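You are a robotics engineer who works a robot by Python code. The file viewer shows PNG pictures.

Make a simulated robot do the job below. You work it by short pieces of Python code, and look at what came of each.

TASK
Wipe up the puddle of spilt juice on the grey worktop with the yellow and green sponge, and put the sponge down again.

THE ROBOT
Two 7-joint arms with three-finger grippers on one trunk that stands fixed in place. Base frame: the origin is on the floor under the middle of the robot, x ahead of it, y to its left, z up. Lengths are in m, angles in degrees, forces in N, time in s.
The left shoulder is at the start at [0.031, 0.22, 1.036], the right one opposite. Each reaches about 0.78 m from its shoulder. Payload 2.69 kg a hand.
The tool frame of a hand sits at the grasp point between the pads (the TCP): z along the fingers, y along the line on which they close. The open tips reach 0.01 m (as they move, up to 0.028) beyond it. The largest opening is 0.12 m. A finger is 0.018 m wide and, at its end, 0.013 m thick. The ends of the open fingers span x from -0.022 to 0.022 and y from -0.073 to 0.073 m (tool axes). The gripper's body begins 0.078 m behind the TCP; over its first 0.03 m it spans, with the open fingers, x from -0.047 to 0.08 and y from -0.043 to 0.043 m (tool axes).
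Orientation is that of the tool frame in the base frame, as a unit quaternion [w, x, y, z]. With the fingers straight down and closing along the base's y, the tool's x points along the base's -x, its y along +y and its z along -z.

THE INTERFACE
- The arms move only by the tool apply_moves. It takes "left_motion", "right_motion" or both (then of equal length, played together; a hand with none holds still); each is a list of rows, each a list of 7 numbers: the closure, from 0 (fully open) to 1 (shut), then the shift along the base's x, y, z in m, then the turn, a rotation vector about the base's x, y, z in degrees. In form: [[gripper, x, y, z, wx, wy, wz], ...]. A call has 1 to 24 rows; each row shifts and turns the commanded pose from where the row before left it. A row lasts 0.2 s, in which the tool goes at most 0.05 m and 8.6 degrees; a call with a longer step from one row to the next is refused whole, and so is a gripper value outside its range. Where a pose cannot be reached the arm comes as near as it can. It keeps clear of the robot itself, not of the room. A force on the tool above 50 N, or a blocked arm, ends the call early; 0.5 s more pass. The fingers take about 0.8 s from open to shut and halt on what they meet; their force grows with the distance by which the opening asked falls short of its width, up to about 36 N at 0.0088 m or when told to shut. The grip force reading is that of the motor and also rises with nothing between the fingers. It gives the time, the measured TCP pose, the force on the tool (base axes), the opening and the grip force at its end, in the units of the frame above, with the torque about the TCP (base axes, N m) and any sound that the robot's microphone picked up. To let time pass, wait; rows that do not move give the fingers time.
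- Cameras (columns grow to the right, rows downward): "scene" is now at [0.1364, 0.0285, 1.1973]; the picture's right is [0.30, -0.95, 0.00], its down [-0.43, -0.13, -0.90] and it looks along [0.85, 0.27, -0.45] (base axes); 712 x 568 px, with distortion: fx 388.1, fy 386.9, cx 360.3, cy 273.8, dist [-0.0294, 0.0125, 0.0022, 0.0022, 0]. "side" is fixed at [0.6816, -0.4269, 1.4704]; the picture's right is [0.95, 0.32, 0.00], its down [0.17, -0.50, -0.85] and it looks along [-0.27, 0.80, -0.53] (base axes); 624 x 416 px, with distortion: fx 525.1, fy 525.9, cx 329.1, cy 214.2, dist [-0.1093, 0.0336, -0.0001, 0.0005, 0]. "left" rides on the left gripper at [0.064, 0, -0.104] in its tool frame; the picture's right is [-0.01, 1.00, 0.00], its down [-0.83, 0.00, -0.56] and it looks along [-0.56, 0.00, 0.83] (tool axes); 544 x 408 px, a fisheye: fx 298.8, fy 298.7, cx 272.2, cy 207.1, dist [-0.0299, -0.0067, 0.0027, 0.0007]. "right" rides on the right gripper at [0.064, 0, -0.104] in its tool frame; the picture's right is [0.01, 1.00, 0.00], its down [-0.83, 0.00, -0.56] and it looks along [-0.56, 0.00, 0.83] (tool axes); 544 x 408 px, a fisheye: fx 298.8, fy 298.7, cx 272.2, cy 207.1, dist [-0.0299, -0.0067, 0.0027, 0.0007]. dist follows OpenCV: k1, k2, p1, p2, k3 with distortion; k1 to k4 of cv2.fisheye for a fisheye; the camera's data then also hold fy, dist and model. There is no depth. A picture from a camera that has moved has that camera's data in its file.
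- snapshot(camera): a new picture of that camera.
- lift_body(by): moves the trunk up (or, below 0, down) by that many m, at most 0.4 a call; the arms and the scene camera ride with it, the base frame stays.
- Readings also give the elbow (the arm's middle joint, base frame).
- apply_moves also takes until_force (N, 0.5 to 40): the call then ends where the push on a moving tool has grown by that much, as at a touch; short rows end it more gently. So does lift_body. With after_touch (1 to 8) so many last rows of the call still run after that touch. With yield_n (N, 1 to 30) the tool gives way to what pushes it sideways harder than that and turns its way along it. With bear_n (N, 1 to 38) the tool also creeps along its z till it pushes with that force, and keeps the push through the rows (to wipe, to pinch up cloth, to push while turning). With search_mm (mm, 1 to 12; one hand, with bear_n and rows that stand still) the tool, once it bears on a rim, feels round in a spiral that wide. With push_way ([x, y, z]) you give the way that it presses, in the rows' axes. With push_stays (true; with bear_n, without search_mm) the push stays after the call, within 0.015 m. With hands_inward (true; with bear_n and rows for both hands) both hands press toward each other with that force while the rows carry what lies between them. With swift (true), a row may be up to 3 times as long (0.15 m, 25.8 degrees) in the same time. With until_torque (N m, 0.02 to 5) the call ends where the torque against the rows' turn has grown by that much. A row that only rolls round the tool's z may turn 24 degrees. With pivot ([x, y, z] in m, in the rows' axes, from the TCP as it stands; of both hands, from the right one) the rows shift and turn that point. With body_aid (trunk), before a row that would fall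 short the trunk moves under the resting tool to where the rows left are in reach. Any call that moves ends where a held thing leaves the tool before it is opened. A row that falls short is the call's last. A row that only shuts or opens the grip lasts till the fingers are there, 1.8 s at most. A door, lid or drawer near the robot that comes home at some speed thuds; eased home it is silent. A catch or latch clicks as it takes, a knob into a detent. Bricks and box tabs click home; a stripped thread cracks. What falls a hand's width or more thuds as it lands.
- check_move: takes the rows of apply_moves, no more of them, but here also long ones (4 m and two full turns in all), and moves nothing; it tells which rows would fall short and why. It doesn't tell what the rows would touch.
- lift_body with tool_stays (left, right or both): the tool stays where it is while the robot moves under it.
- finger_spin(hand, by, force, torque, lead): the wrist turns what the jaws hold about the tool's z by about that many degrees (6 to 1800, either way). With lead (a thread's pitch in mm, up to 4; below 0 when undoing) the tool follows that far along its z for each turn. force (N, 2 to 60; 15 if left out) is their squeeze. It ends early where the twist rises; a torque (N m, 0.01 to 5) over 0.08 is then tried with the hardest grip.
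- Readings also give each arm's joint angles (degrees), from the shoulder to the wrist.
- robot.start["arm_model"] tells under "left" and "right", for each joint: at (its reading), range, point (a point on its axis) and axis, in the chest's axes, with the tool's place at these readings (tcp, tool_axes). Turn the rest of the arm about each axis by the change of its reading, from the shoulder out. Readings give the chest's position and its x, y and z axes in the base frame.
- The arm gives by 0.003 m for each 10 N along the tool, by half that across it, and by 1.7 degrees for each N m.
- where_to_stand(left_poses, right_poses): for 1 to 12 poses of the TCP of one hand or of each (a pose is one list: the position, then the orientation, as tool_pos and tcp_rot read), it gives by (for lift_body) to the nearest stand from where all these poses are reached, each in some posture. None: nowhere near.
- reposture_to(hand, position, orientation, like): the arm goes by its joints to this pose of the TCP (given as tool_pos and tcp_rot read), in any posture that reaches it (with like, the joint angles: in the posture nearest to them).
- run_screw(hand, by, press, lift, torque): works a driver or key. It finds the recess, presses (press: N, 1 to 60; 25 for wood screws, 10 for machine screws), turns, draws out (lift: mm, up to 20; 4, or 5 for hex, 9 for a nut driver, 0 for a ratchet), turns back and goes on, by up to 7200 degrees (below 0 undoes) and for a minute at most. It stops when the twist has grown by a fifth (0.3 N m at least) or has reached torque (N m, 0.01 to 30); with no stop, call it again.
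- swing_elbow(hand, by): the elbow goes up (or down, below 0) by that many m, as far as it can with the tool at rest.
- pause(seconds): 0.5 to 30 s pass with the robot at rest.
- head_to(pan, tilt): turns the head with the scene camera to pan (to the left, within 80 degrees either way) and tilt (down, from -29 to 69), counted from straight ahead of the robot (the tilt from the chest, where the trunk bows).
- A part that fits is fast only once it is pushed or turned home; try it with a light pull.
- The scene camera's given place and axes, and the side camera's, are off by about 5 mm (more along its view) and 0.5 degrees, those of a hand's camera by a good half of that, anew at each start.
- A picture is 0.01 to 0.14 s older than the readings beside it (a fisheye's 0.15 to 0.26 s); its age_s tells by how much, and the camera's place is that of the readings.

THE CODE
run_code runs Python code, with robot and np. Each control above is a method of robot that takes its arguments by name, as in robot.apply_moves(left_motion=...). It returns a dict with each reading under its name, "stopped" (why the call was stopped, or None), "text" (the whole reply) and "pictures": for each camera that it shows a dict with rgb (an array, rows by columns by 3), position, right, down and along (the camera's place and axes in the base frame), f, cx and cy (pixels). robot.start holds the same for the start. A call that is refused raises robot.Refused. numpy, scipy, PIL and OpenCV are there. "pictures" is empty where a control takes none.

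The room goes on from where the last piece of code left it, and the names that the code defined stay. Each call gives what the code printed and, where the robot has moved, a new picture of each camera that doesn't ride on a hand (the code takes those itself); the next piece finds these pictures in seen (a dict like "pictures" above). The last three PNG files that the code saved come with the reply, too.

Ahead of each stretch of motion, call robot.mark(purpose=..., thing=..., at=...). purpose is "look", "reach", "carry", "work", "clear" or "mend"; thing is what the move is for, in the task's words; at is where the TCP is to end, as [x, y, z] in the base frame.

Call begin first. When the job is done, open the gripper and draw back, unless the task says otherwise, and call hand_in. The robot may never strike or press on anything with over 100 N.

Request:
begin()

```text
The code runs in /workdir/runs/start0.
time: 0.0
left_tool_pos: [0.3128, 0.3383, 1.1916]
left_tcp_rot: [0.001, -0.001, 1.0, 0.0]
left_wrist_force: [0.6, -0.1, -0.1]
left_torque: [0.04, -0.02, 0.02]
left_finger_gap: 0.1199
left_gripper_force: 0.1
left_joint angles: [169.6, -19.6, -74.9, 72.7, 35.4, -113.8, -57.2]
left_elbow: [0.1684, 0.1496, 1.2824]
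right_tool_pos: [0.2804, 0.0204, 1.0983]
right_tcp_rot: [0.001, 0.0, 1.0, 0.0]
right_wrist_force: [0.5, -0.7, -0.5]
right_torque: [0.01, -0.03, 0.02]
right_finger_gap: 0.12
right_gripper_force: 0.1
right_joint angles: [167.8, 7.2, 75.0, 86.4, -30.6, -91.8, 71.6]
right_elbow: [0.181, -0.2291, 1.2887]
trunk travel left (down, up): [-0.399, 0.039]
chest position: [0.0126, 0.0001, 1.0413]
chest axes: [[0.9538, 0.0004, -0.3006], [-0.0004, 1.0, 0.0], [0.3006, 0.0001, 0.9538]]
head pan, tilt: [17.4, 26.5]
at 0 s; pictures: scene, side
```

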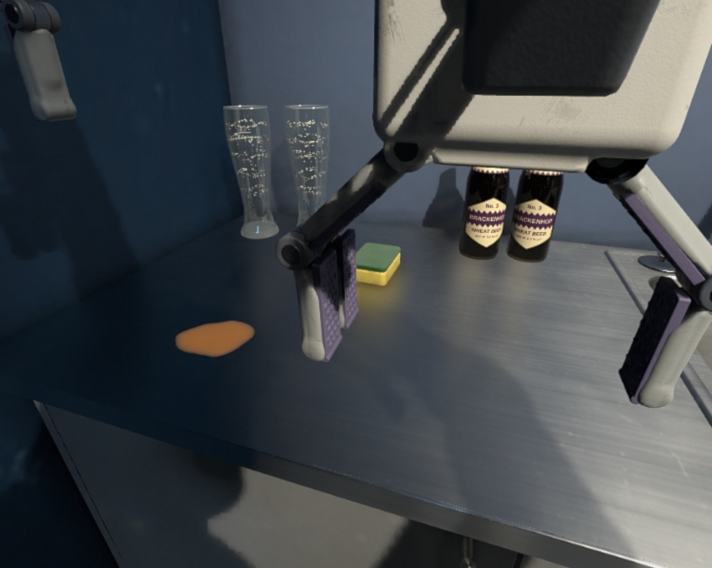

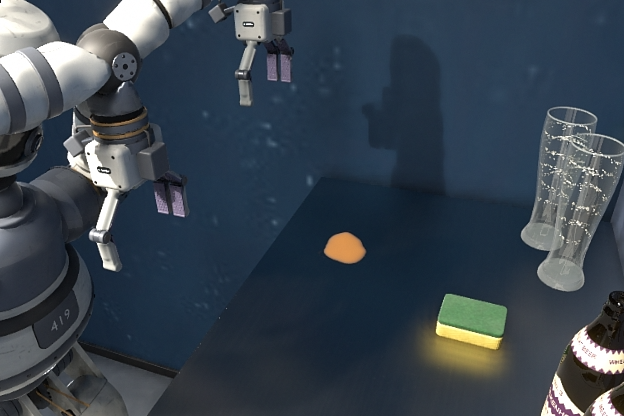

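```python
import cv2, os
from PIL import Image
print(robot.start.keys())
P = robot.start['pictures']
for k,v in P.items():
    print(k, {a:b for a,b in v.items() if a!='rgb'})
    Image.fromarray(v['rgb']).resize((v['rgb'].shape[1]*2,v['rgb'].shape[0]*2),Image.LANCZOS).save(f'{k}0.png')
print(robot.start['arm_model'])
l=robot.snapshot(camera='left'); r=robot.snapshot(camera='right')
print(l.keys())
L0=l['pictures']['left']; R0=r['pictures']['right']
print({a:b for a,b in L0.items() if a!='rgb'})
Image.fromarray(np.hstack([L0['rgb'],R0['rgb']])).save('hands0.png')
```

```text
dict_keys(['stopped', 'text', 'time', 'left_tool_pos', 'left_tcp_rot', 'left_wrist_force', 'left_torque', 'left_finger_gap', 'left_gripper_force', 'left_joint angles', 'left_elbow', 'right_tool_pos', 'right_tcp_rot', 'right_wrist_force', 'right_torque', 'right_finger_gap', 'right_gripper_force', 'right_joint angles', 'right_elbow', 'trunk travel left (down, up)', 'chest position', 'chest axes', 'head pan, tilt', 'pictures', 'arm_model'])
scene {'position': array([0.1364, 0.0285, 1.1973]), 'right': array([ 0.2999, -0.954 ,  0.    ]), 'down': array([-0.4252, -0.1337, -0.8952]), 'along': array([ 0.8539,  0.2685, -0.4458]), 'f': 388.1, 'cx': 360.3, 'cy': 273.8, 'fy': 386.9, 'dist': array([-0.0294,  0.0125,  0.0022,  0.0022,  0.    ]), 'model': 'radial', 'age_s': 0.046}
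right {'position': array([0.216 , 0.021 , 1.2017]), 'right': array([-4.4e-03,  1.0e+00, -8.0e-04]), 'down': array([0.8303, 0.0041, 0.5572]), 'along': array([ 0.5572,  0.0018, -0.8303]), 'f': 298.8, 'cx': 272.2, 'cy': 207.1, 'fy': 298.7, 'dist': array([-0.0299, -0.0067,  0.0027,  0.0007]), 'model': 'fisheye', 'age_s': 0.198}
left {'position': array([0.2482, 0.339 , 1.2955]), 'right': array([ 2.7e-03,  1.0e+00, -9.0e-04]), 'down': array([ 0.8303, -0.0017,  0.5573]), 'along': array([ 0.5573, -0.0023, -0.8303]), 'f': 298.8, 'cx': 272.2, 'cy': 207.1, 'fy': 298.7, 'dist': array([-0.0299, -0.0067,  0.0027,  0.0007]), 'model': 'fisheye', 'age_s': 0.202}
side {'position': array([ 0.6816, -0.4269,  1.4704]), 'right': array([0.9465, 0.3226, 0.    ]), 'down': array([ 0.1702, -0.4994, -0.8495]), 'along': array([-0.2741,  0.804 , -0.5276]), 'f': 525.1, 'cx': 329.1, 'cy': 214.2, 'fy': 525.9, 'dist': array([-1.093e-01,  3.360e-02, -1.000e-04,  5.000e-04,  0.000e+00]), 'model': 'radial', 'age_s': 0.038}
{'left': {'at': [169.6, -19.55, -74.9, 72.68, 35.37, -113.81, -57.15], 'range': [[-66.0, 170.0], [-23.0, 147.0], [-147.0, 147.0], [2.0, 144.0], [-164.0, 164.0], [-115.0, 115.0], [-172.0, 172.0]], 'point': [[0.02, 0.1542, 0.0], [0.02, 0.2202, 0.0], [0.0349, 0.191, 0.081], [0.0785, 0.1485, 0.2776], [0.1106, 0.198, 0.3463], [0.1748, 0.3385, 0.444], [0.1914, 0.3385, 0.3915]], 'axis': [[0.0, -1.0, 0.0], [-0.9836, 0.0, 0.1806], [-0.1702, 0.3347, -0.9268], [-0.9338, 0.2455, 0.2601], [-0.351, -0.7689, -0.5344], [0.8013, -0.5419, 0.2534], [-0.3015, 0.0, 0.9535]], 'slides': [False, False, False, False, False, False, False], 'tcp': [0.2412, 0.3385, 0.2338], 'tool_axes': [[-0.9535, -0.0006, -0.3015], [-0.0006, 1.0, -0.0001], [0.3015, 0.0, -0.9535]]}, 'right': {'at': [167.77, 7.23, 74.97, 86.37, -30.57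, -91.77, 71.56], 'range': [[-66.0, 170.0], [-23.0, 147.0], [-147.0, 147.0], [2.0, 144.0], [-164.0, 164.0], [-115.0, 115.0], [-172.0, 172.0]], 'point': [[0.02, -0.1542, 0.0], [0.02, -0.2202, 0.0], [0.0384, -0.2312, 0.0847], [0.0891, -0.2298, 0.2841], [0.1197, -0.1535, 0.3222], [0.173, 0.0199, 0.3451], [0.1896, 0.0199, 0.2926]], 'axis': [[0.0, -1.0, 0.0], [0.9773, 0.0, -0.2118], [0.2101, -0.1259, 0.9695], [-0.937, 0.2572, 0.2365], [0.2919, 0.9482, 0.1251], [0.9044, -0.3162, 0.2864], [0.3019, 0.0003, -0.9533]], 'slides': [False, False, False, False, False, False, False], 'tcp': [0.2396, 0.0199, 0.1349], 'tool_axes': [[-0.9533, -0.0002, -0.3019], [-0.0002, 1.0, 0.0002], [0.3019, 0.0003, -0.9533]]}}
dict_keys(['stopped', 'text', 'taken', 'pictures'])
{'position': array([0.2482, 0.339 , 1.2955]), 'right': array([ 2.7e-03,  1.0e+00, -9.0e-04]), 'down': array([ 0.8303, -0.0017,  0.5573]), 'along': array([ 0.5573, -0.0023, -0.8303]), 'f': 298.8, 'cx': 272.2, 'cy': 207.1, 'fy': 298.7, 'dist': array([-0.0299, -0.0067,  0.0027,  0.0007]), 'model': 'fisheye', 'age_s': 0.202}
at 0 s; pictures: left0.png, side0.png, hands0.png
```

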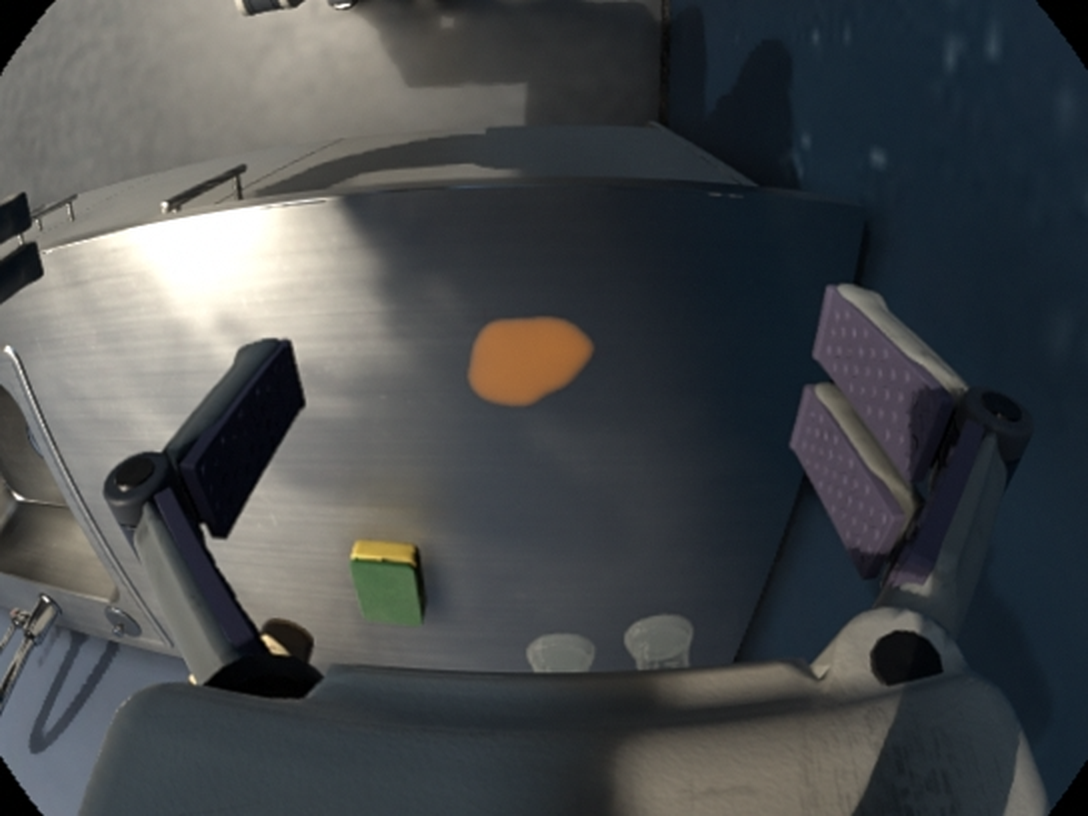

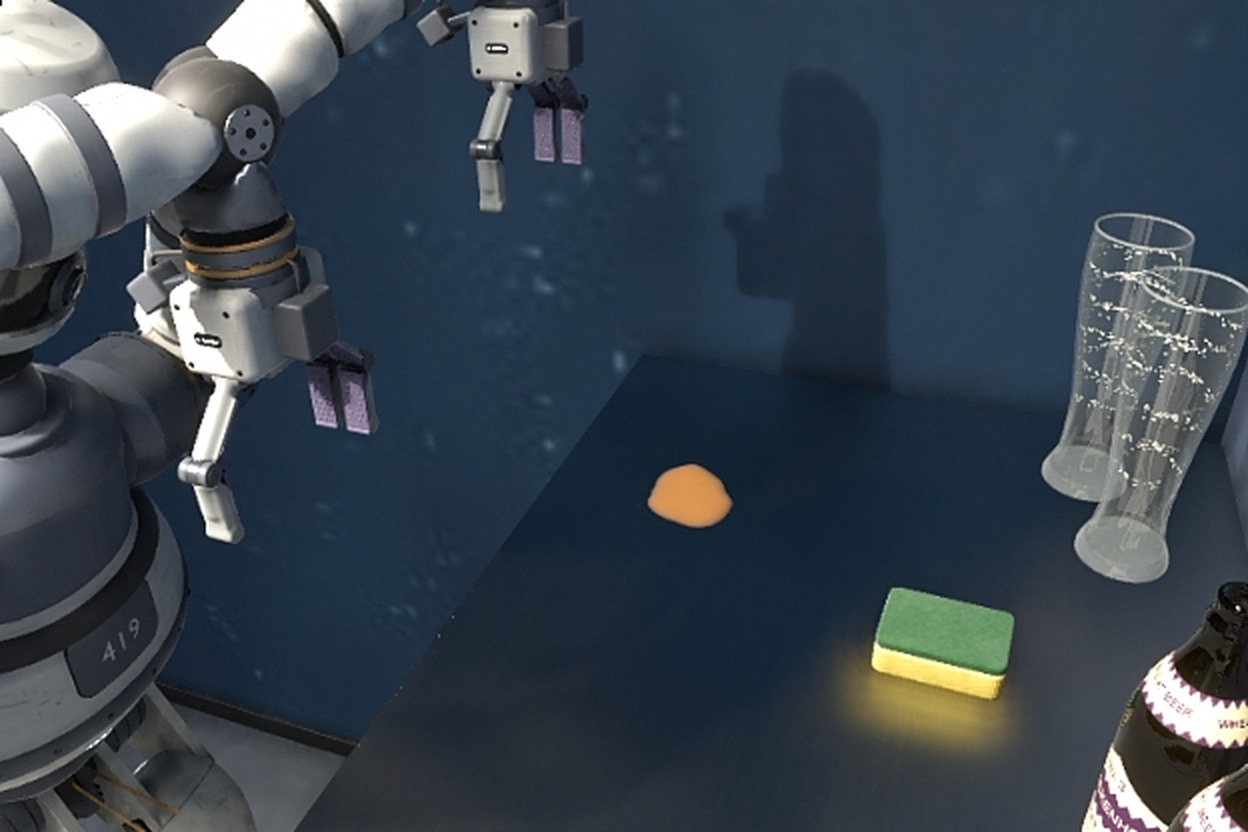

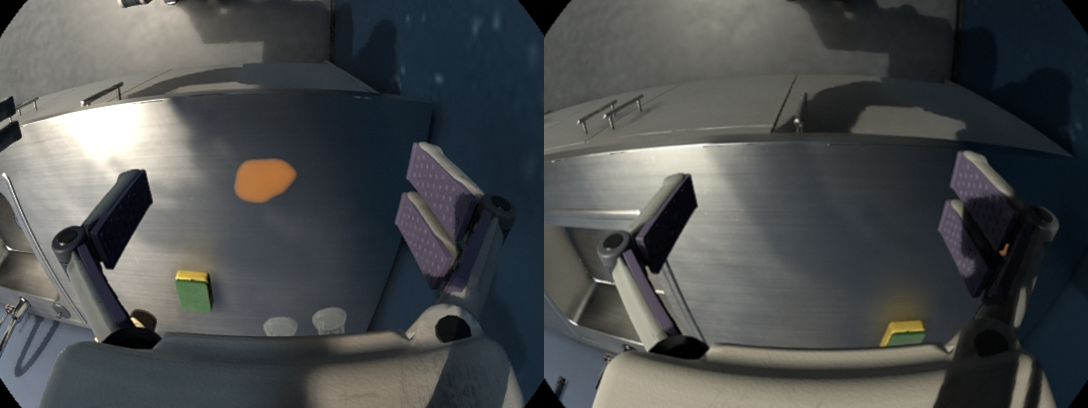

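```python
def Kof(c): return np.array([[c['f'],0,c['cx']],[0,c.get('fy',c['f']),c['cy']],[0,0,1.]])
def ray(c,uv):
    uv=np.array(uv,float).reshape(-1,1,2)
    if c['model']=='fisheye': n=cv2.fisheye.undistortPoints(uv,Kof(c),np.array(c['dist']))
    else: n=cv2.undistortPoints(uv,Kof(c),np.array(c['dist']))
    n=n.reshape(-1,2)
    d=n[:,:1]*c['right']+n[:,1:]*c['down']+c['along']
    return d/np.linalg.norm(d,axis=1,keepdims=True)
def onz(c,uv,z):
    d=ray(c,uv); t=(z-c['position'][2])/d[:,2]
    return c['position']+d*t[:,None]
def proj(c,p):
    p=np.array(p,float).reshape(-1,3)-c['position']
    q=np.stack([p@c['right'],p@c['down'],p@c['along']],1)
    if c['model']=='fisheye': u,_=cv2.fisheye.projectPoints(q.reshape(-1,1,3),np.zeros(3),np.zeros(3),Kof(c),np.array(c['dist']))
    else: u,_=cv2.projectPoints(q.reshape(-1,1,3),np.zeros(3),np.zeros(3),Kof(c),np.array(c['dist']))
    return u.reshape(-1,2)
def tri(obs):
    A=np.zeros((3,3));b=np.zeros(3);L=[]
    for c,uv in obs:
        d=ray(c,uv)[0];M=np.eye(3)-np.outer(d,d);A+=M;b+=M@c['position'];L.append((M,c['position']))
    p=np.linalg.solve(A,b)
    return p,[round(float(np.linalg.norm(M@(p-o))),4) for M,o in L]
def pmask(c):
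    h=cv2.cvtColor(c['rgb'],cv2.COLOR_RGB2HSV)
    m=((h[...,0]>5)&(h[...,0]<19)&(h[...,1]>90)&(h[...,2]>100)).astype(np.uint8)
    n,lab,st,ce=cv2.connectedComponentsWithStats(m)
    i=1+np.argmax(st[1:,4]); return (lab==i).astype(np.uint8),ce[i],st[i]
obs=[]
for k in ['scene','side','left']:
    m,ce,st=pmask(P[k]);print(k,ce,st);obs.append((P[k],ce))
print(tri(obs)); print(tri(obs[:2]),tri(obs[1:]),tri(obs[::2]))
def crop(c,x0,y0,x1,y1,s,name):
    Image.fromarray(c['rgb'][y0:y1,x0:x1]).resize(((x1-x0)*s,(y1-y0)*s),Image.BICUBIC).save(name)
crop(P['scene'],330,225,420,305,10,'a.png')
crop(P['side'],420,280,520,360,10,'b.png')
crop(P['left'],160,255,230,325,12,'c.png')
```

```text
scene [214.91949617 337.66046002] [ 177  321   76   35 1826]
side [344.60045924 247.98163031] [325 233  40  30 871]
left [262.53607214 179.11072144] [ 235  159   60   43 1996]
(array([0.4572356 , 0.32203488, 0.91176551]), [0.0026, 0.0012, 0.002])
(array([0.45693965, 0.31867161, 0.91395943]), [0.0008, 0.0008]) (array([0.45612587, 0.32369978, 0.91155955]), [0.0005, 0.0005]) (array([0.46001448, 0.32304943, 0.90856585]), [0.0017, 0.0017])
at 0 s; pictures: a.png, b.png, c.png
```

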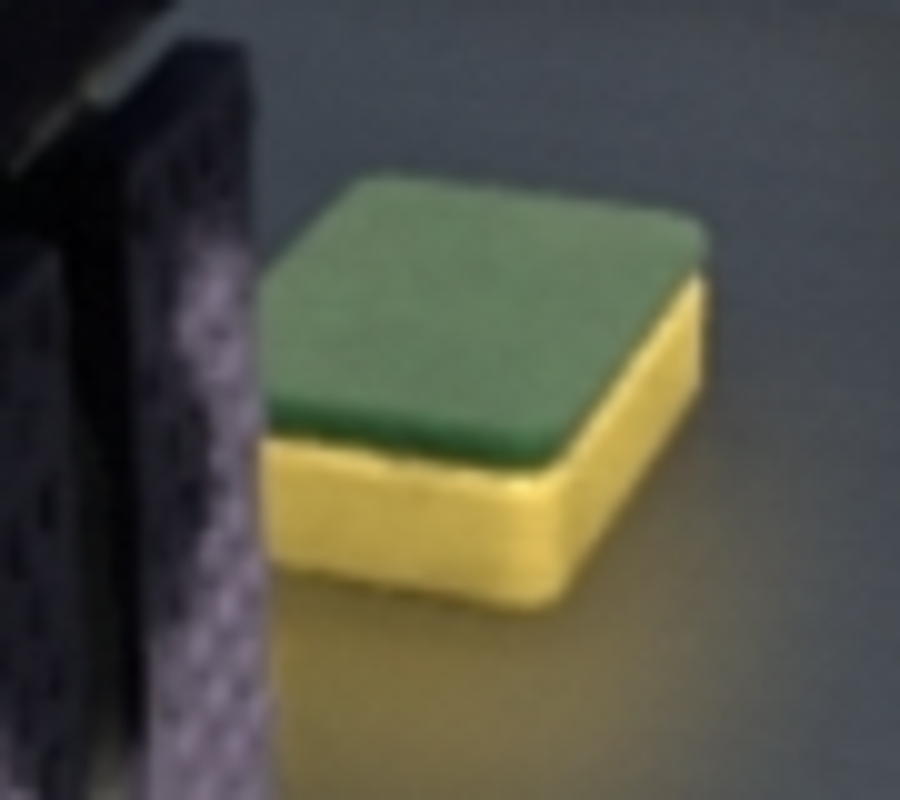

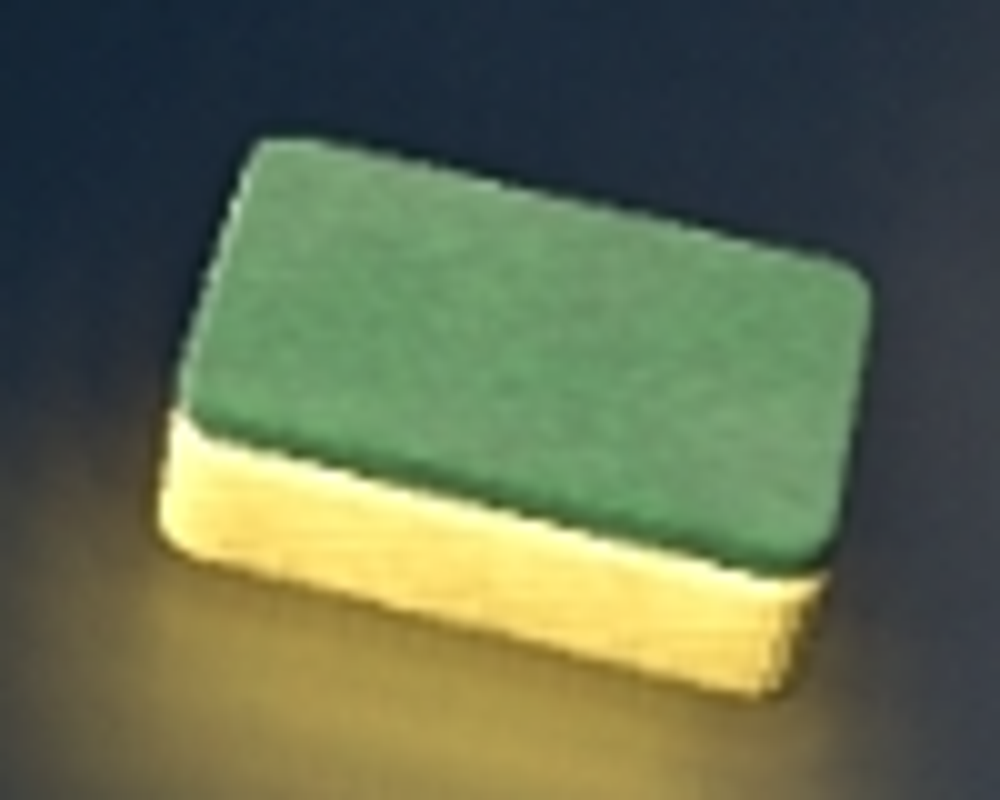

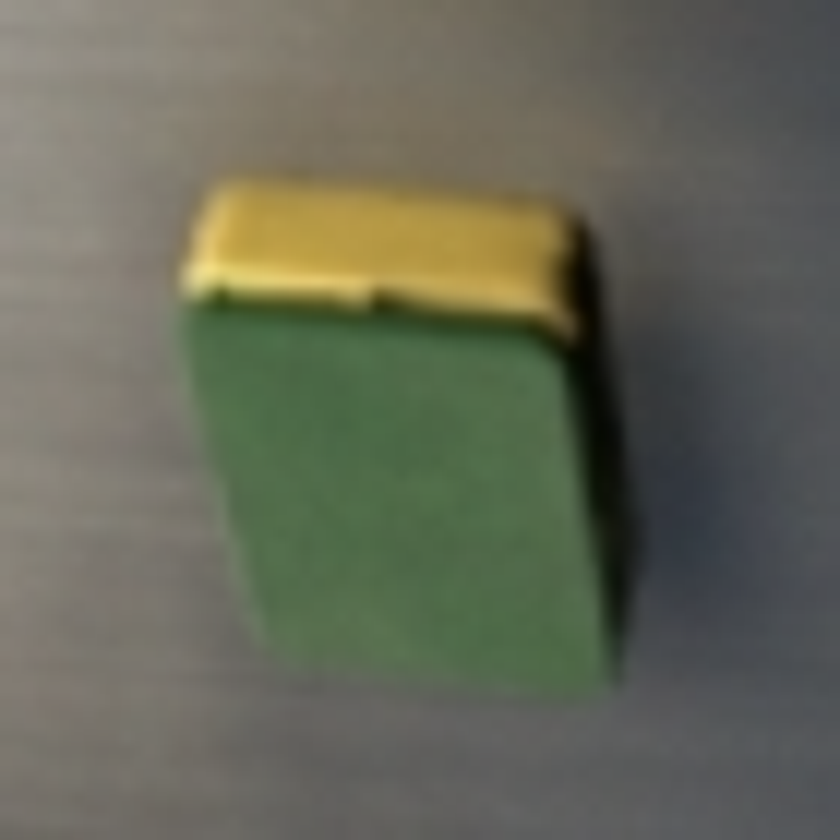

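```python
np.set_printoptions(precision=4,suppress=True)
A=lambda x,y:(330+x/10-.5,225+y/10-.5)
B=lambda x,y:(420+x/10-.5,280+y/10-.5)
C=lambda x,y:(160+x/12-.5,255+y/12-.5)
sc,sd,lf=P['scene'],P['side'],P['left']
cs={'near right':[(sc,A(550,440)),(sd,B(175,400)),(lf,C(180,322))],
'far right':[(sc,A(720,220)),(sd,B(830,555)),(lf,C(265,665))],
'far left':[(sc,A(365,168)),(sd,B(880,268)),(lf,C(618,708))],
'near left':[(sd,B(255,125)),(lf,C(562,345))]}
Q={}
for k,o in cs.items():
    Q[k]=tri(o)[0];print(k,tri(o))
print('bottom nr',tri([(sc,A(550,615)),(sd,B(150,545)),(lf,C(215,175))]))
print('bottom fr',tri([(sc,A(708,385)),(sd,B(785,705))]))
q=np.array(list(Q.values()));print(q.mean(0))
for i in range(4):
    d=q[(i+1)%4]-q[i];print(np.linalg.norm(d),np.degrees(np.arctan2(d[1],d[0])))
for k in ['scene','side','left']:
    m,ce,st=pmask(P[k]);co=cv2.findContours(m,cv2.RETR_EXTERNAL,cv2.CHAIN_APPROX_NONE)[0][0].reshape(-1,2)
    w=onz(P[k],co,0.911);print(k,w.min(0),w.max(0))
print('glasses',onz(sd,[(543,236),(561,274)],.911), onz(sc,[(259,231)],.911))
print('bottles',onz(sc,[(479,254),(527,256)],.911))
print('edge',onz(sd,[(322,177),(150,416),(530,205),(612,222)],.911), onz(lf,[(433,104),(270,95),(100,106),(370,325)],.911))
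```

```text
near right (array([0.6501, 0.1544, 0.9426]), [0.0026, 0.0014, 0.0026])
far right (array([0.7423, 0.1483, 0.9432]), [0.003, 0.0016, 0.0026])
far left (array([0.7457, 0.2117, 0.9443]), [0.002, 0.0013, 0.0017])
near left (array([0.6506, 0.2187, 0.943 ]), [0.0003, 0.0003])
bottom nr (array([0.6491, 0.1537, 0.913 ]), [0.003, 0.0011, 0.0026])
bottom fr (array([0.7408, 0.1467, 0.9149]), [0.0015, 0.0015])
[0.6972 0.1833 0.9433]
0.09234290000922638 -3.776130226842443
0.06350968837681546 86.89794312994127
0.09539737840011094 175.78737353256813
0.06433560118111578 -90.3972981108657
scene [0.4277 0.2793 0.911 ] [0.4989 0.3681 0.911 ]
side [0.4203 0.2837 0.911 ] [0.4926 0.3729 0.911 ]
left [0.4245 0.2821 0.911 ] [0.495  0.3699 0.911 ]
glasses [[0.8061 0.4831 0.911 ]
 [0.836  0.3693 0.911 ]] [[0.8166 0.4697 0.911 ]]
bottles [[ 0.8294  0.0166  0.911 ]
 [ 0.8469 -0.0679  0.911 ]]
edge [[ 0.3239  0.5723  0.911 ]
 [ 0.3321 -0.1071  0.911 ]
 [ 0.7805  0.5971  0.911 ]
 [ 0.9445  0.5825  0.911 ]] [[0.328  0.5699 0.911 ]
 [0.3318 0.3356 0.911 ]
 [0.3269 0.0856 0.911 ]
 [0.8524 0.575  0.911 ]]
at 0 s; pictures: none, as the robot has not moved
```

```python
from scipy.spatial.transform import Rotation as Rot
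def onx(c,uv,x):
    d=ray(c,uv); t=(x-c['position'][0])/d[:,0]
    return c['position']+d*t[:,None]
print(onx(sc,[(403,153),(291,250),(322,361)],0.2804-0.022)-np.array(robot.start['right_tool_pos']))
print(onx(sc,[(612,168),(716,293),(650,407)],0.2804-0.009)-np.array(robot.start['right_tool_pos']))
def quat(R):
    x,y,z,w=R.as_quat();return [w,x,y,z]
def Rq(q): return Rot.from_quat([q[1],q[2],q[3],q[0]])
Rd=Rq([0,0,1,0]); Rg=Rot.from_euler('z',-3.5,degrees=True)*Rd
print(robot.where_to_stand(left_poses=[[0.697,0.183,0.947]+quat(Rg),[0.697,0.183,1.03]+quat(Rg),[0.459,0.24,0.945]+quat(Rg),[0.459,0.41,0.945]+quat(Rg)])['text'])
p0=np.array(robot.start['left_tool_pos'])
W=[p0,[0.69,0.183,1.04],[0.697,0.183,0.947],[0.697,0.183,1.0],[0.459,0.24,0.98],[0.459,0.24,0.945],[0.459,0.41,0.945],[0.44,0.41,0.945],[0.44,0.24,0.945]]
rows=[[0]+list(np.array(b)-np.array(a))+[0,0,-3.5 if i==0 else 0] for i,(a,b) in enumerate(zip(W[:-1],W[1:]))]
r=robot.check_move(left_motion=rows);print(r)
```

```text
[[-0.022   0.0326  0.0793]
 [-0.022   0.0742  0.0413]
 [-0.022   0.0638 -0.0095]]
[[-0.009  -0.0287  0.0762]
 [-0.009  -0.0674  0.0396]
 [-0.009  -0.0636 -0.0104]]
by: None
{'stopped': None, 'text': 'left hand would fall short: row 1, 2, 3, 4 (row 1: joint 6 at its end (1 is at the shoulder); short by 0.212 m and 2.0 degrees; another posture of the arm reaches the last pose; with body_aid the robot looks for a place from which the rows are in reach)', 'left hand would fall short': 'row 1, 2, 3, 4 (row 1: joint 6 at its end (1 is at the shoulder); short by 0.212 m and 2.0 degrees; another posture of the arm reaches the last pose; with body_aid the robot looks for a place from which the rows are in reach)', 'pictures': {}}
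at 0 s; pictures: scene, side
```

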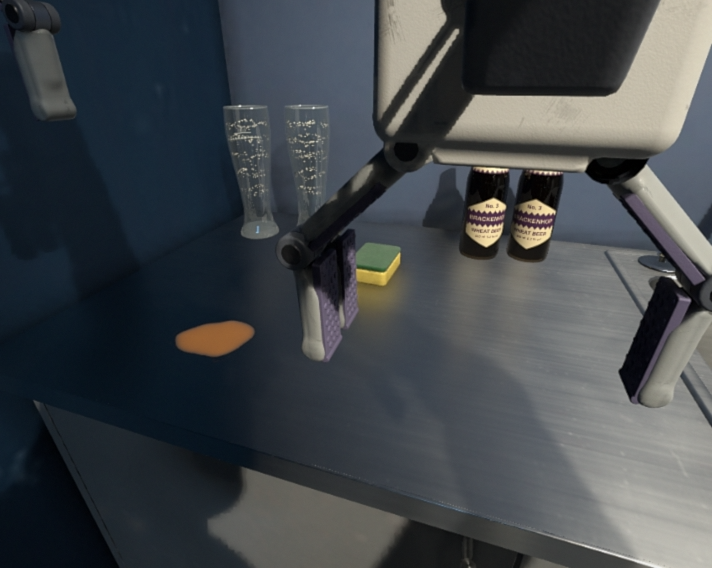

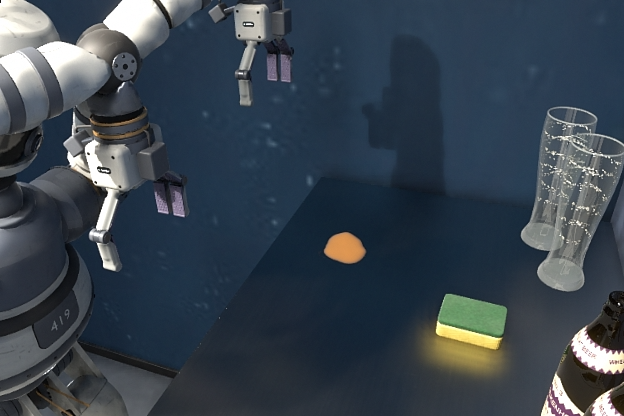

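```python
def Rt(tilt,yaw): return Rot.from_euler('z',yaw,degrees=True)*Rot.from_euler('y',-tilt,degrees=True)*Rd
print(Rt(30,0).as_matrix())
R0_=Rq(robot.start['left_tcp_rot'])
def mkrows(p,R,way):
    rows=[]
    for g,q,S in way:
        rows.append([float(g)]+[float(v) for v in np.array(q)-np.array(p)]+[float(v) for v in (S*R.inv()).as_rotvec(degrees=True)])
        p,R=q,S
    return rows
for t in [15,20,25,28,30,32,35,40]:
    S=Rt(t,-3.5)
    w=robot.where_to_stand(left_poses=[[0.683,0.184,0.952]+quat(S),[0.66,0.185,1.01]+quat(S)])['text']
    way=[(0,[0.62,0.188,1.05],S),(0,[0.67,0.185,0.99],S),(0,[0.683,0.184,0.952],S),(0,[0.67,0.184,1.0],S),(0,[0.45,0.24,0.98],S),(0,[0.45,0.24,0.952],S),(0,[0.45,0.41,0.952],S),(0,[0.42,0.41,0.952],S),(0,[0.42,0.24,0.952],S)]
    print(t,w,robot.check_move(left_motion=mkrows(p0,R0_,way))['text'])
```

```text
[[-0.866  0.     0.5  ]
 [ 0.     1.     0.   ]
 [-0.5    0.    -0.866]]
15 by: None left hand would fall short: row 1, 2, 3, 4, 5 (row 1: the arm is stretched; short by 0.034 m and 1.0 degrees; another posture of the arm reaches the last pose; with body_aid the robot looks for a place from which the rows are in reach)
20 by: None left hand would fall short: row 2, 3, 4 (row 2: the arm is stretched; short by 0.065 m and 0.0 degrees; another posture of the arm reaches the last pose; with body_aid the robot looks for a place from which the rows are in reach)
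25 by: None left hand would fall short: row 2, 3, 4 (row 2: the arm is stretched; short by 0.011 m and 0.0 degrees; another posture of the arm reaches the last pose; with body_aid the robot looks for a place from which the rows are in reach)
28 by: None left hand would fall short: row 5, 6, 7, 9 (row 5: joint 1, 2 at its end (1 is at the shoulder); short by 0.066 m and 0.0 degrees; another posture of the arm reaches the last pose; with body_aid the robot looks for a place from which the rows are in reach)
30 by: None left hand would fall short: row 5, 6, 7, 9 (row 5: joint 1, 2 at its end (1 is at the shoulder); short by 0.072 m and 0.0 degrees; another posture of the arm reaches the last pose; with body_aid the robot looks for a place from which the rows are in reach)
32 by: None left hand would fall short: row 5, 6, 7, 9 (row 5: joint 1, 2 at its end (1 is at the shoulder); short by 0.078 m and 0.0 degrees; another posture of the arm reaches the last pose; with body_aid the robot looks for a place from which the rows are in reach)
35 by: None left hand would fall short: row 5, 6, 7, 9 (row 5: joint 1, 2 at its end (1 is at the shoulder); short by 0.087 m and 0.0 degrees; another posture of the arm reaches the last pose; with body_aid the robot looks for a place from which the rows are in reach)
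40 by: 0.0 left hand would fall short: row 1, 5, 6, 7, 9 (row 1: joint 1, 2 at its end (1 is at the shoulder); short by 0.254 m and 28.0 degrees; another posture of the arm reaches the last pose; with body_aid the robot looks for a place from which the rows are in reach)
at 0 s; pictures: scene, side
```

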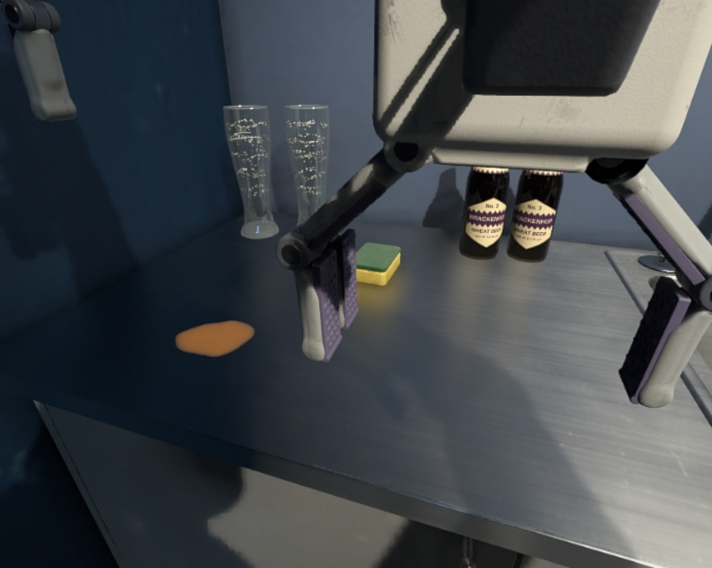

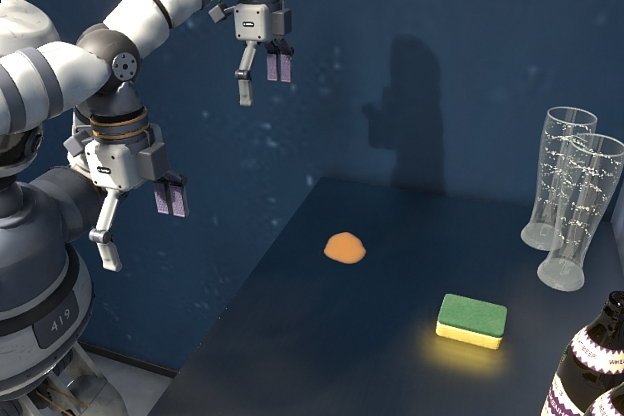

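```python
from scipy.optimize import least_squares
AM=robot.start['arm_model']['left']
cp=np.array(robot.start['chest position']);CA=np.array(robot.start['chest axes']).T
at=np.array(AM['at']);rng=np.array(AM['range']);pts=np.array(AM['point']);axs=np.array(AM['axis']);axs/=np.linalg.norm(axs,axis=1,keepdims=True)
def fk(q):
    R=np.eye(3);t=np.zeros(3);J=[]
    for i in range(7):
        J.append(cp+CA@(R@pts[i]+t))
        Ri=Rot.from_rotvec(axs[i]*np.radians(q[i]-at[i])).as_matrix()
        t=t+R@(pts[i]-Ri@pts[i]);R=R@Ri
    return cp+CA@(R@np.array(AM['tcp'])+t),Rot.from_matrix(CA@R@np.array(AM['tool_axes']).T),np.array(J)
print(fk(at)[0],fk(at)[1].as_quat(),fk(at)[2])
def swivel(J):
    s,e,w=J[1],J[3],J[5];a=(w-s)/np.linalg.norm(w-s);u=np.array([0,0,1.])-a*a[2];u/=np.linalg.norm(u);v=np.cross(u,a)
    return np.degrees(np.arctan2((e-s)@v,(e-s)@u))
print(swivel(fk(at)[2]))
def ik(p,S,sw,q0):
    def f(q):
        a,b,J=fk(q);return np.r_[(a-p)*100,(b*S.inv()).as_rotvec()*20,(swivel(J)-sw)*.05]
    r=least_squares(f,q0);return r.x,r.cost
for name,p in [('pre',[0.62,0.188,1.03]),('grasp',[0.683,0.184,0.952]),('pud1',[0.445,0.24,0.952]),('pud2',[0.445,0.41,0.952])]:
    print(name);q=np.array([130,-10,-60,50,30,-60,-30.])
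    for sw in [-60,-40,-20,0,20,40,60,80,100,120]:
        q,c=ik(np.array(p),Rt(31,-3.5),sw,q);print(sw,q.round(0),round(c,4),fk(q)[2][3].round(3),'OK' if ((q>rng[:,0])&(q<rng[:,1])).all() else '')
```

```text
[0.3128 0.3387 1.1918] [-0.0005  1.      0.      0.0005] [[0.0316 0.1543 1.0353]
 [0.0316 0.2203 1.0353]
 [0.0702 0.1911 1.1081]
 [0.1709 0.1487 1.2825]
 [0.2221 0.1982 1.3384]
 [0.3127 0.3387 1.4122]
 [0.3127 0.3387 1.3572]]
-57.224256661569264
pre
-60 [145. -28. -54.  62.  69. -66. -31.] 0.0 [0.254 0.105 1.187] 
-40 [153. -21. -34.  62.  49. -57. -25.] 0.0 [0.244 0.132 1.217] OK
-20 [157. -12. -15.  62.  26. -50. -14.] 0.0 [0.238 0.169 1.236] OK
0 [158.  -2.   2.  62.   0. -48.  -1.] 0.0 [0.238 0.209 1.243] OK
20 [156.   8.  20.  62. -26. -50.  13.] 0.0 [0.243 0.25  1.236] OK
40 [151.  16.  38.  62. -49. -57.  24.] 0.0 [0.252 0.285 1.217] OK
60 [144.  23.  58.  62. -69. -66.  30.] 0.0 [0.265 0.311 1.187] OK
80 [134.  26.  80.  62. -87. -76.  32.] 0.0 [0.279 0.324 1.151] OK
100 [ 123.   26.  102.   62. -103.  -87.   31.] 0.0 [0.294 0.324 1.112] OK
120 [ 113.   22.  124.   62. -121.  -97.   27.] 0.0 [0.308 0.309 1.076] OK
grasp
-60 [128. -18. -58.  37.  68. -62. -19.] 0.0 [0.303 0.152 1.121] OK
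-40 [133. -14. -37.  37.  47. -56. -15.] 0.0 [0.301 0.166 1.137] OK
-20 [136.  -9. -18.  37.  24. -52.  -9.] 0.0 [0.3   0.185 1.147] OK
0 [136.  -3.   1.  37.   0. -51.  -0.] 0.0 [0.3   0.206 1.151] OK
20 [135.   3.  21.  37. -24. -52.   8.] 0.0 [0.302 0.227 1.147] OK
40 [132.   8.  40.  37. -47. -56.  14.] 0.0 [0.305 0.245 1.137] OK
60 [127.  12.  60.  37. -68. -62.  18.] 0.0 [0.309 0.259 1.121] OK
80 [122.  14.  80.  37. -87. -68.  20.] 0.0 [0.313 0.266 1.101] OK
100 [ 115.   14.  101.   37. -106.  -74.   19.] 0.0 [0.317 0.266 1.08 ] OK
120 [ 109.   12.  121.   37. -124.  -80.   16.] 0.0 [0.321 0.258 1.06 ] OK
pud1
-60 [161. -44. -49. 123.  90. -62. -76.] 0.0 [0.18  0.032 1.204] 
-40 [174. -31. -30. 123.  80. -44. -74.] 0.0 [0.155 0.082 1.262] 
-20 [182. -15. -16. 123.  64. -27. -64.] 0.0 [0.135 0.15  1.3  ] 
0 [185.   1.  -5. 123.  18. -14. -25.] 0.0 [0.124 0.228 1.313] 
20 [184.  18.   6. 123. -49. -20.  36.] 0.0 [0.122 0.308 1.3  ] 
40 [181.  35.  18. 123. -74. -36.  54.] 0.0 [0.129 0.378 1.262] 
60 [170.  50.  36. 123. -86. -54.  59.] 0.0 [0.144 0.431 1.204] 
80 [147.  60.  66. 123. -94. -72.  59.] 0.0 [0.167 0.461 1.133] OK
100 [ 112.   61.  108.  123. -103.  -90.   56.] 0.0 [0.193 0.463 1.057] OK
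120 [  86.   52.  140.  123. -112. -107.   51.] 0.0 [0.221 0.438 0.986] OK
pud2
-60 [143. -17. -73. 108.  91. -75. -94.] 0.0 [0.27  0.159 1.194] OK
-40 [157. -11. -57. 108.  80. -59. -92.] 0.0 [0.231 0.19  1.247] OK
-20 [169.  -1. -43. 108.  64. -43. -85.] 0.0 [0.188 0.237 1.282] OK
0 [179.  12. -31. 108.  39. -29. -68.] 0.0 [0.145 0.295 1.294] 
20 [186.  26. -21. 108.  -4. -24. -32.] 0.0 [0.109 0.357 1.282] 
40 [191.  41. -11. 108. -45. -31.   1.] 0.0 [0.083 0.415 1.247] 
60 [194.  56.  -1. 108. -68. -46.  16.] 0.0 [0.071 0.463 1.194] 
80 [189.  72.  16. 108. -82. -62.  22.] 0.0 [0.073 0.495 1.128] 
100 [130.  83.  87. 108. -93. -78.  22.] 0.0 [0.09  0.506 1.058] OK
120 [  66.   73.  162.  108. -104.  -95.   20.] 0.0 [0.12  0.496 0.992]
at 0 s; pictures: none, as the robot has not moved
```

```python
pc=np.array([0.459,0.325])
for t in [30,32]:
  S=Rt(t,-3.5)
  for yaw in [-60,-45,45,60,75,90]:
    Y=Rt(t,yaw);off=-0.013*np.array([np.cos(np.radians(yaw)),np.sin(np.radians(yaw))])
    f=lambda dx,dy,z=0.952:list(pc+off+[dx,dy])+[z]
    way=[(0,[0.63,0.188,1.03],S),(0,[0.683,0.184,0.952],S),(0,[0.67,0.184,0.99],S),(0,f(0.07,0,.98),Y),(0,f(0.07,0),Y),(0,f(-0.06,0),Y),(0,f(-0.06,0.04),Y),(0,f(0.07,0.04),Y),(0,f(0.07,-0.04),Y),(0,f(-0.06,-0.04),Y),(0,f(0,0,1.0),Y),(0,[0.67,0.184,0.99],S),(0,[0.683,0.184,0.952],S)]
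    print(t,yaw,robot.check_move(left_motion=mkrows(p0,R0_,way))['text'])
for name,p in [('a',[0.53,0.312,0.952]),('b',[0.40,0.312,0.952]),('c',[0.40,0.27,0.952])]:
    print(name);q=np.array([150,0,0,70,30,-60,-90.])
    for sw in [-40,-20,0,20,40,60,80]:
        q,c=ik(np.array(p),Rt(31,90),sw,q);print(sw,q.round(0),round(c,4),fk(q)[2][3].round(3),'OK' if ((q>rng[:,0])&(q<rng[:,1])).all() else '')
```

```text
30 -60 every row is in reach
30 -45 every row is in reach
30 45 left hand would fall short: row 6, 7, 8, 10, 11, 12 (row 6: joint 1, 2 at its end (1 is at the shoulder); short by 0.077 m and 0.0 degrees; another posture of the arm reaches the last pose; with body_aid the robot looks for a place from which the rows are in reach)
30 60 left hand would fall short: row 4 (row 4: the arm would meet the robot's body; short by 0.119 m and 38.0 degrees; another posture of the arm reaches the last pose; with body_aid the robot looks for a place from which the rows are in reach)
30 75 left hand would fall short: row 4 (row 4: the arm would meet the robot's body; short by 0.125 m and 50.0 degrees; another posture of the arm reaches the last pose; with body_aid the robot looks for a place from which the rows are in reach)
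30 90 left hand would fall short: row 6 (row 6: joint 1, 2 at its end (1 is at the shoulder); short by 0.008 m and 0.0 degrees; another posture of the arm reaches the last pose; with body_aid the robot looks for a place from which the rows are in reach)
32 -60 every row is in reach
32 -45 every row is in reach
32 45 left hand would fall short: row 6, 7, 8, 10, 11, 12 (row 6: joint 1, 2 at its end (1 is at the shoulder); short by 0.083 m and 0.0 degrees; another posture of the arm reaches the last pose; with body_aid the robot looks for a place from which the rows are in reach)
32 60 left hand would fall short: row 4 (row 4: the arm would meet the robot's body; short by 0.119 m and 38.0 degrees; another posture of the arm reaches the last pose; with body_aid the robot looks for a place from which the rows are in reach)
32 75 left hand would fall short: row 4 (row 4: the arm would meet the robot's body; short by 0.132 m and 53.0 degrees; another posture of the arm reaches the last pose; with body_aid the robot looks for a place from which the rows are in reach)
32 90 left hand would fall short: row 6 (row 6: joint 1, 2 at its end (1 is at the shoulder); short by 0.009 m and 0.0 degrees; another posture of the arm reaches the last pose; with body_aid the robot looks for a place from which the rows are in reach)
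a
-40 [143. -21. -35.  62. 189.  70. -99.] 0.0 [0.271 0.133 1.18 ] 
-20 [148. -12. -16.  62. 168.  70. -87.] 0.0 [0.268 0.169 1.2  ] 
0 [149.  -2.   2.  62. 148.  74. -77.] 0.0 [0.268 0.21  1.207] OK
20 [147.   8.  19.  62. 129.  81. -69.] 0.0 [0.271 0.251 1.2  ] OK
40 [142.  16.  38.  62. 112.  90. -64.] 0.0 [0.277 0.286 1.18 ] OK
60 [135.  23.  58.  62.  95. 101. -61.] 0.0 [0.285 0.312 1.149] OK
80 [125.  27.  79.  62.  78. 111. -62.] 0.0 [0.294 0.326 1.111] OK
b
-40 [ 168.  -31.  -25.  106.  190.   50. -104.] 0.0 [0.18  0.079 1.244] 
-20 [173. -17. -10. 106. 165.  51. -83.] 0.0 [0.174 0.141 1.278] 
0 [174.  -1.   3. 106. 143.  59. -65.] 0.0 [0.175 0.212 1.29 ] 
20 [171.  14.  16. 106. 126.  70. -52.] 0.0 [0.183 0.282 1.278] 
40 [164.  28.  32. 106. 113.  85. -44.] 0.0 [0.196 0.343 1.244] OK
60 [152.  39.  51. 106. 102. 100. -39.] 0.0 [0.214 0.388 1.191] OK
80 [134.  46.  77. 106.  91. 117. -37.] 0.0 [0.234 0.411 1.127] 
c
-40 [171. -34. -18. 104. 189.  54. -98.] 0.0 [0.167 0.064 1.242] 
-20 [174. -19.  -4. 104. 166.  55. -78.] 0.0 [0.168 0.126 1.276] 
0 [173.  -4.   9. 104. 145.  62. -60.] 0.0 [0.177 0.195 1.288] 
20 [169.  11.  22. 104. 128.  73. -47.] 0.0 [0.192 0.263 1.276] OK
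40 [161.  24.  38. 104. 115.  87. -39.] 0.0 [0.212 0.322 1.242] OK
60 [148.  34.  57. 104. 104. 102. -33.] 0.0 [0.234 0.364 1.19 ] OK
80 [131.  40.  81. 104.  93. 119. -31.] 0.0 [0.256 0.385 1.127]
at 0 s; pictures: scene, side
```

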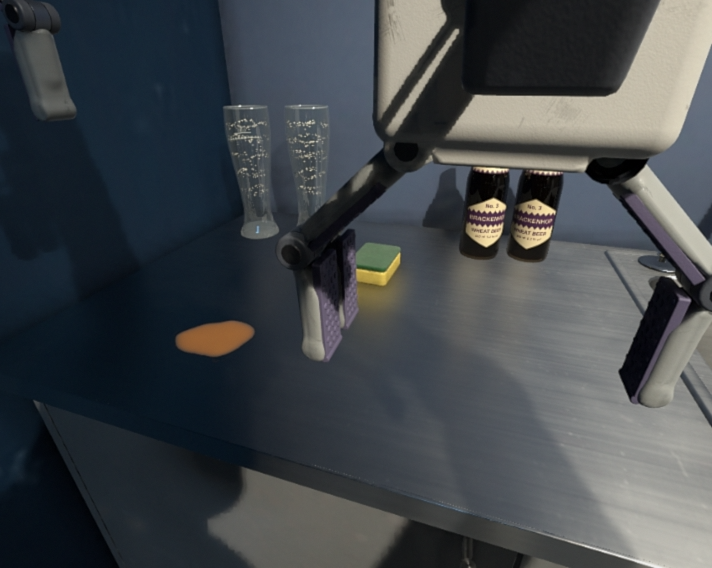

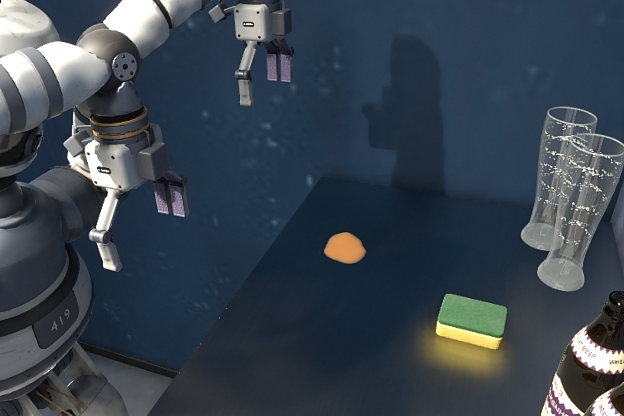

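```python
from scipy.spatial.transform import Slerp
def ease(n):
    v=np.minimum(np.minimum(np.arange(n)+.6,n-np.arange(n)-.4),2.5);return np.cumsum(v)/v.sum()
def line(pa,Ra,pb,Rb,n,ga,gb):
    sl=Slerp([0,1],Rot.concatenate([Ra,Rb]));pa=np.array(pa);pb=np.array(pb)
    return [(ga+(gb-ga)*s,pa+(pb-pa)*s,sl(min(s,1.))) for s in ease(n)]
SG=Rt(31,-3.5);pre=np.array([0.648,0.186,1.012])
rows=mkrows(p0,R0_,line(p0,R0_,pre,SG,13,0,0.15))
print(np.abs(np.linalg.norm(np.array(rows)[:,1:4],axis=1)).max())
ck=robot.check_move(left_motion=rows)['text'];print(ck)
if ck.startswith('every'):
    robot.mark(purpose='reach',thing='yellow and green sponge',at=list(pre))
    r=robot.apply_moves(left_motion=rows);print(r['text'])
    L1=robot.snapshot(camera='left')['pictures']['left'];crop(L1,0,0,544,408,2,'l1.png')
```

```text
0.03807126272106393
every row is in reach
time: 3.2
left_tool_pos: [0.6465, 0.1856, 1.012]
left_tcp_rot: [0.267, 0.033, 0.963, -0.009]
left_wrist_force: [0.2, 0.9, 0.1]
left_torque: [-0.01, -0.01, 0.0]
left_finger_gap: 0.1019
left_gripper_force: 0.1
left_joint angles: [145.4, -17.4, -34.1, 50.7, 46.7, -57.6, -20.0]
left_elbow: [0.265, 0.1464, 1.1934]
right_tool_pos: [0.2804, 0.0204, 1.0983]
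right_tcp_rot: [0.001, 0.0, 1.0, 0.0]
right_wrist_force: [-0.1, 0.4, 0.5]
right_torque: [-0.02, 0.0, 0.01]
right_finger_gap: 0.12
right_gripper_force: 0.1
right_joint angles: [167.5, 7.2, 74.9, 86.5, -30.6, -91.6, 71.5]
right_elbow: [0.182, -0.2307, 1.287]
left joints allow a turn about the tool's z of: [180.0, -90.0]
trunk travel left (down, up): [-0.399, 0.039]
chest position: [0.0101, 0.0003, 1.041]
chest axes: [[0.9548, 0.0, -0.2973], [0.0, 1.0, 0.0], [0.2973, 0.0, 0.9548]]
head pan, tilt: [17.4, 26.5]
at 3 s; pictures: scene, side, l1.png
```

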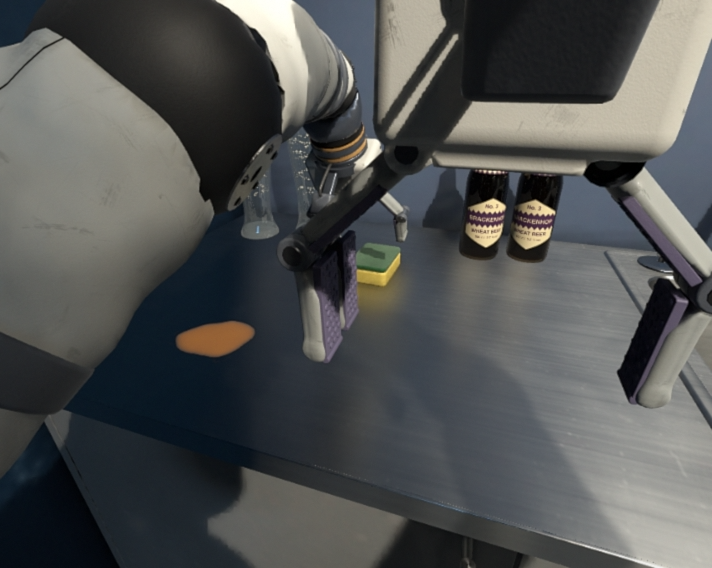

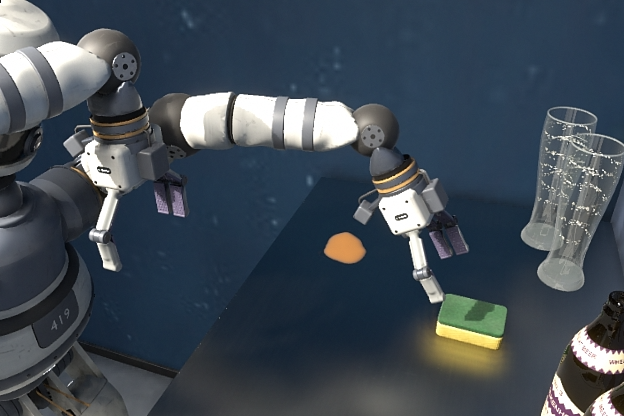

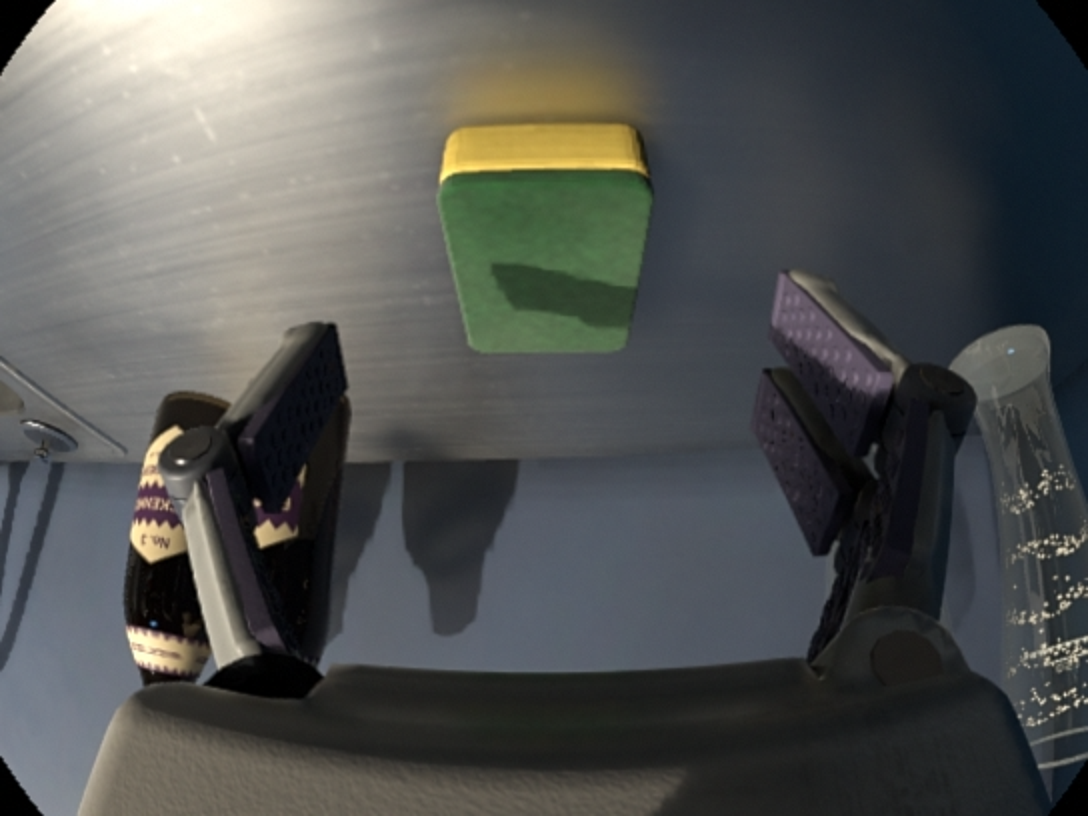

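```python
D=lambda x,y:(x/2-.5,y/2-.5)
c1={'near right':D(436,186),'far right':D(471,353),'far left':D(626,352),'near left':D(655,182)}
for k in cs:
    print(k,tri(cs[k]+[(L1,c1[k])]),tri([o for o in cs[k] if o[0] is sd]+[(L1,c1[k])]),onz(L1,[c1[k]],.943))
print(onz(L1,[D(450,127),D(640,122)],.912))
# fingertip check
tp=np.array(r['left_tool_pos']);Rn=Rq(r['left_tcp_rot'])
def ony_tool(c,uv,y):
    o=Rn.inv().apply(c['position']-tp);d=Rn.inv().apply(ray(c,uv));return o+d*((y-o[1])/d[:,1])[:,None]
print(ony_tool(L1,[D(336,324),D(348,388)],-0.051),ony_tool(L1,[D(781,272),D(770,333),D(762,370),D(751,425)],0.051))
sd1=seen['side'];im=sd1['rgb'].copy()
big=cv2.resize(im[170:360,380:530],None,fx=6,fy=6,interpolation=cv2.INTER_CUBIC)
for q in [[.009,-.051,.0175],[-.009,-.051,.0175],[.022,.051,.0175],[-.022,.051,.0175]]:
    u=proj(sd1,tp+Rn.apply(q))[0];cv2.circle(big,(int((u[0]-380+.5)*6),int((u[1]-170+.5)*6)),4,(255,0,0),-1)
Image.fromarray(big).save('s1.png')
```

```text
near right (array([0.6504, 0.1542, 0.9429]), [0.0023, 0.0016, 0.0029, 0.001]) (array([0.6495, 0.1536, 0.9441]), [0.0009, 0.0009]) [[0.6516 0.1535 0.943 ]]
far right (array([0.7423, 0.1481, 0.9435]), [0.0028, 0.0016, 0.0028, 0.0006]) (array([0.7418, 0.1483, 0.9448]), [0.0005, 0.0005]) [[0.744  0.1475 0.943 ]]
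far left (array([0.7456, 0.2113, 0.9444]), [0.0017, 0.0015, 0.002, 0.0008]) (array([0.7451, 0.2109, 0.9455]), [0.0009, 0.0009]) [[0.7478 0.2107 0.943 ]]
near left (array([0.6514, 0.2169, 0.944 ]), [0.0009, 0.0022, 0.0025]) (array([0.651 , 0.2146, 0.9467]), [0.0001, 0.0001]) [[0.6545 0.2153 0.943 ]]
[[0.6533 0.1539 0.912 ]
 [0.6557 0.2145 0.912 ]]
[[ 0.0059 -0.051   0.0205]
 [-0.0122 -0.051   0.0206]] [[ 0.0218  0.051   0.0133]
 [ 0.0066  0.051   0.0137]
 [-0.0035  0.051   0.0142]
 [-0.0193  0.051   0.0139]]
at 3 s; pictures: s1.png
```

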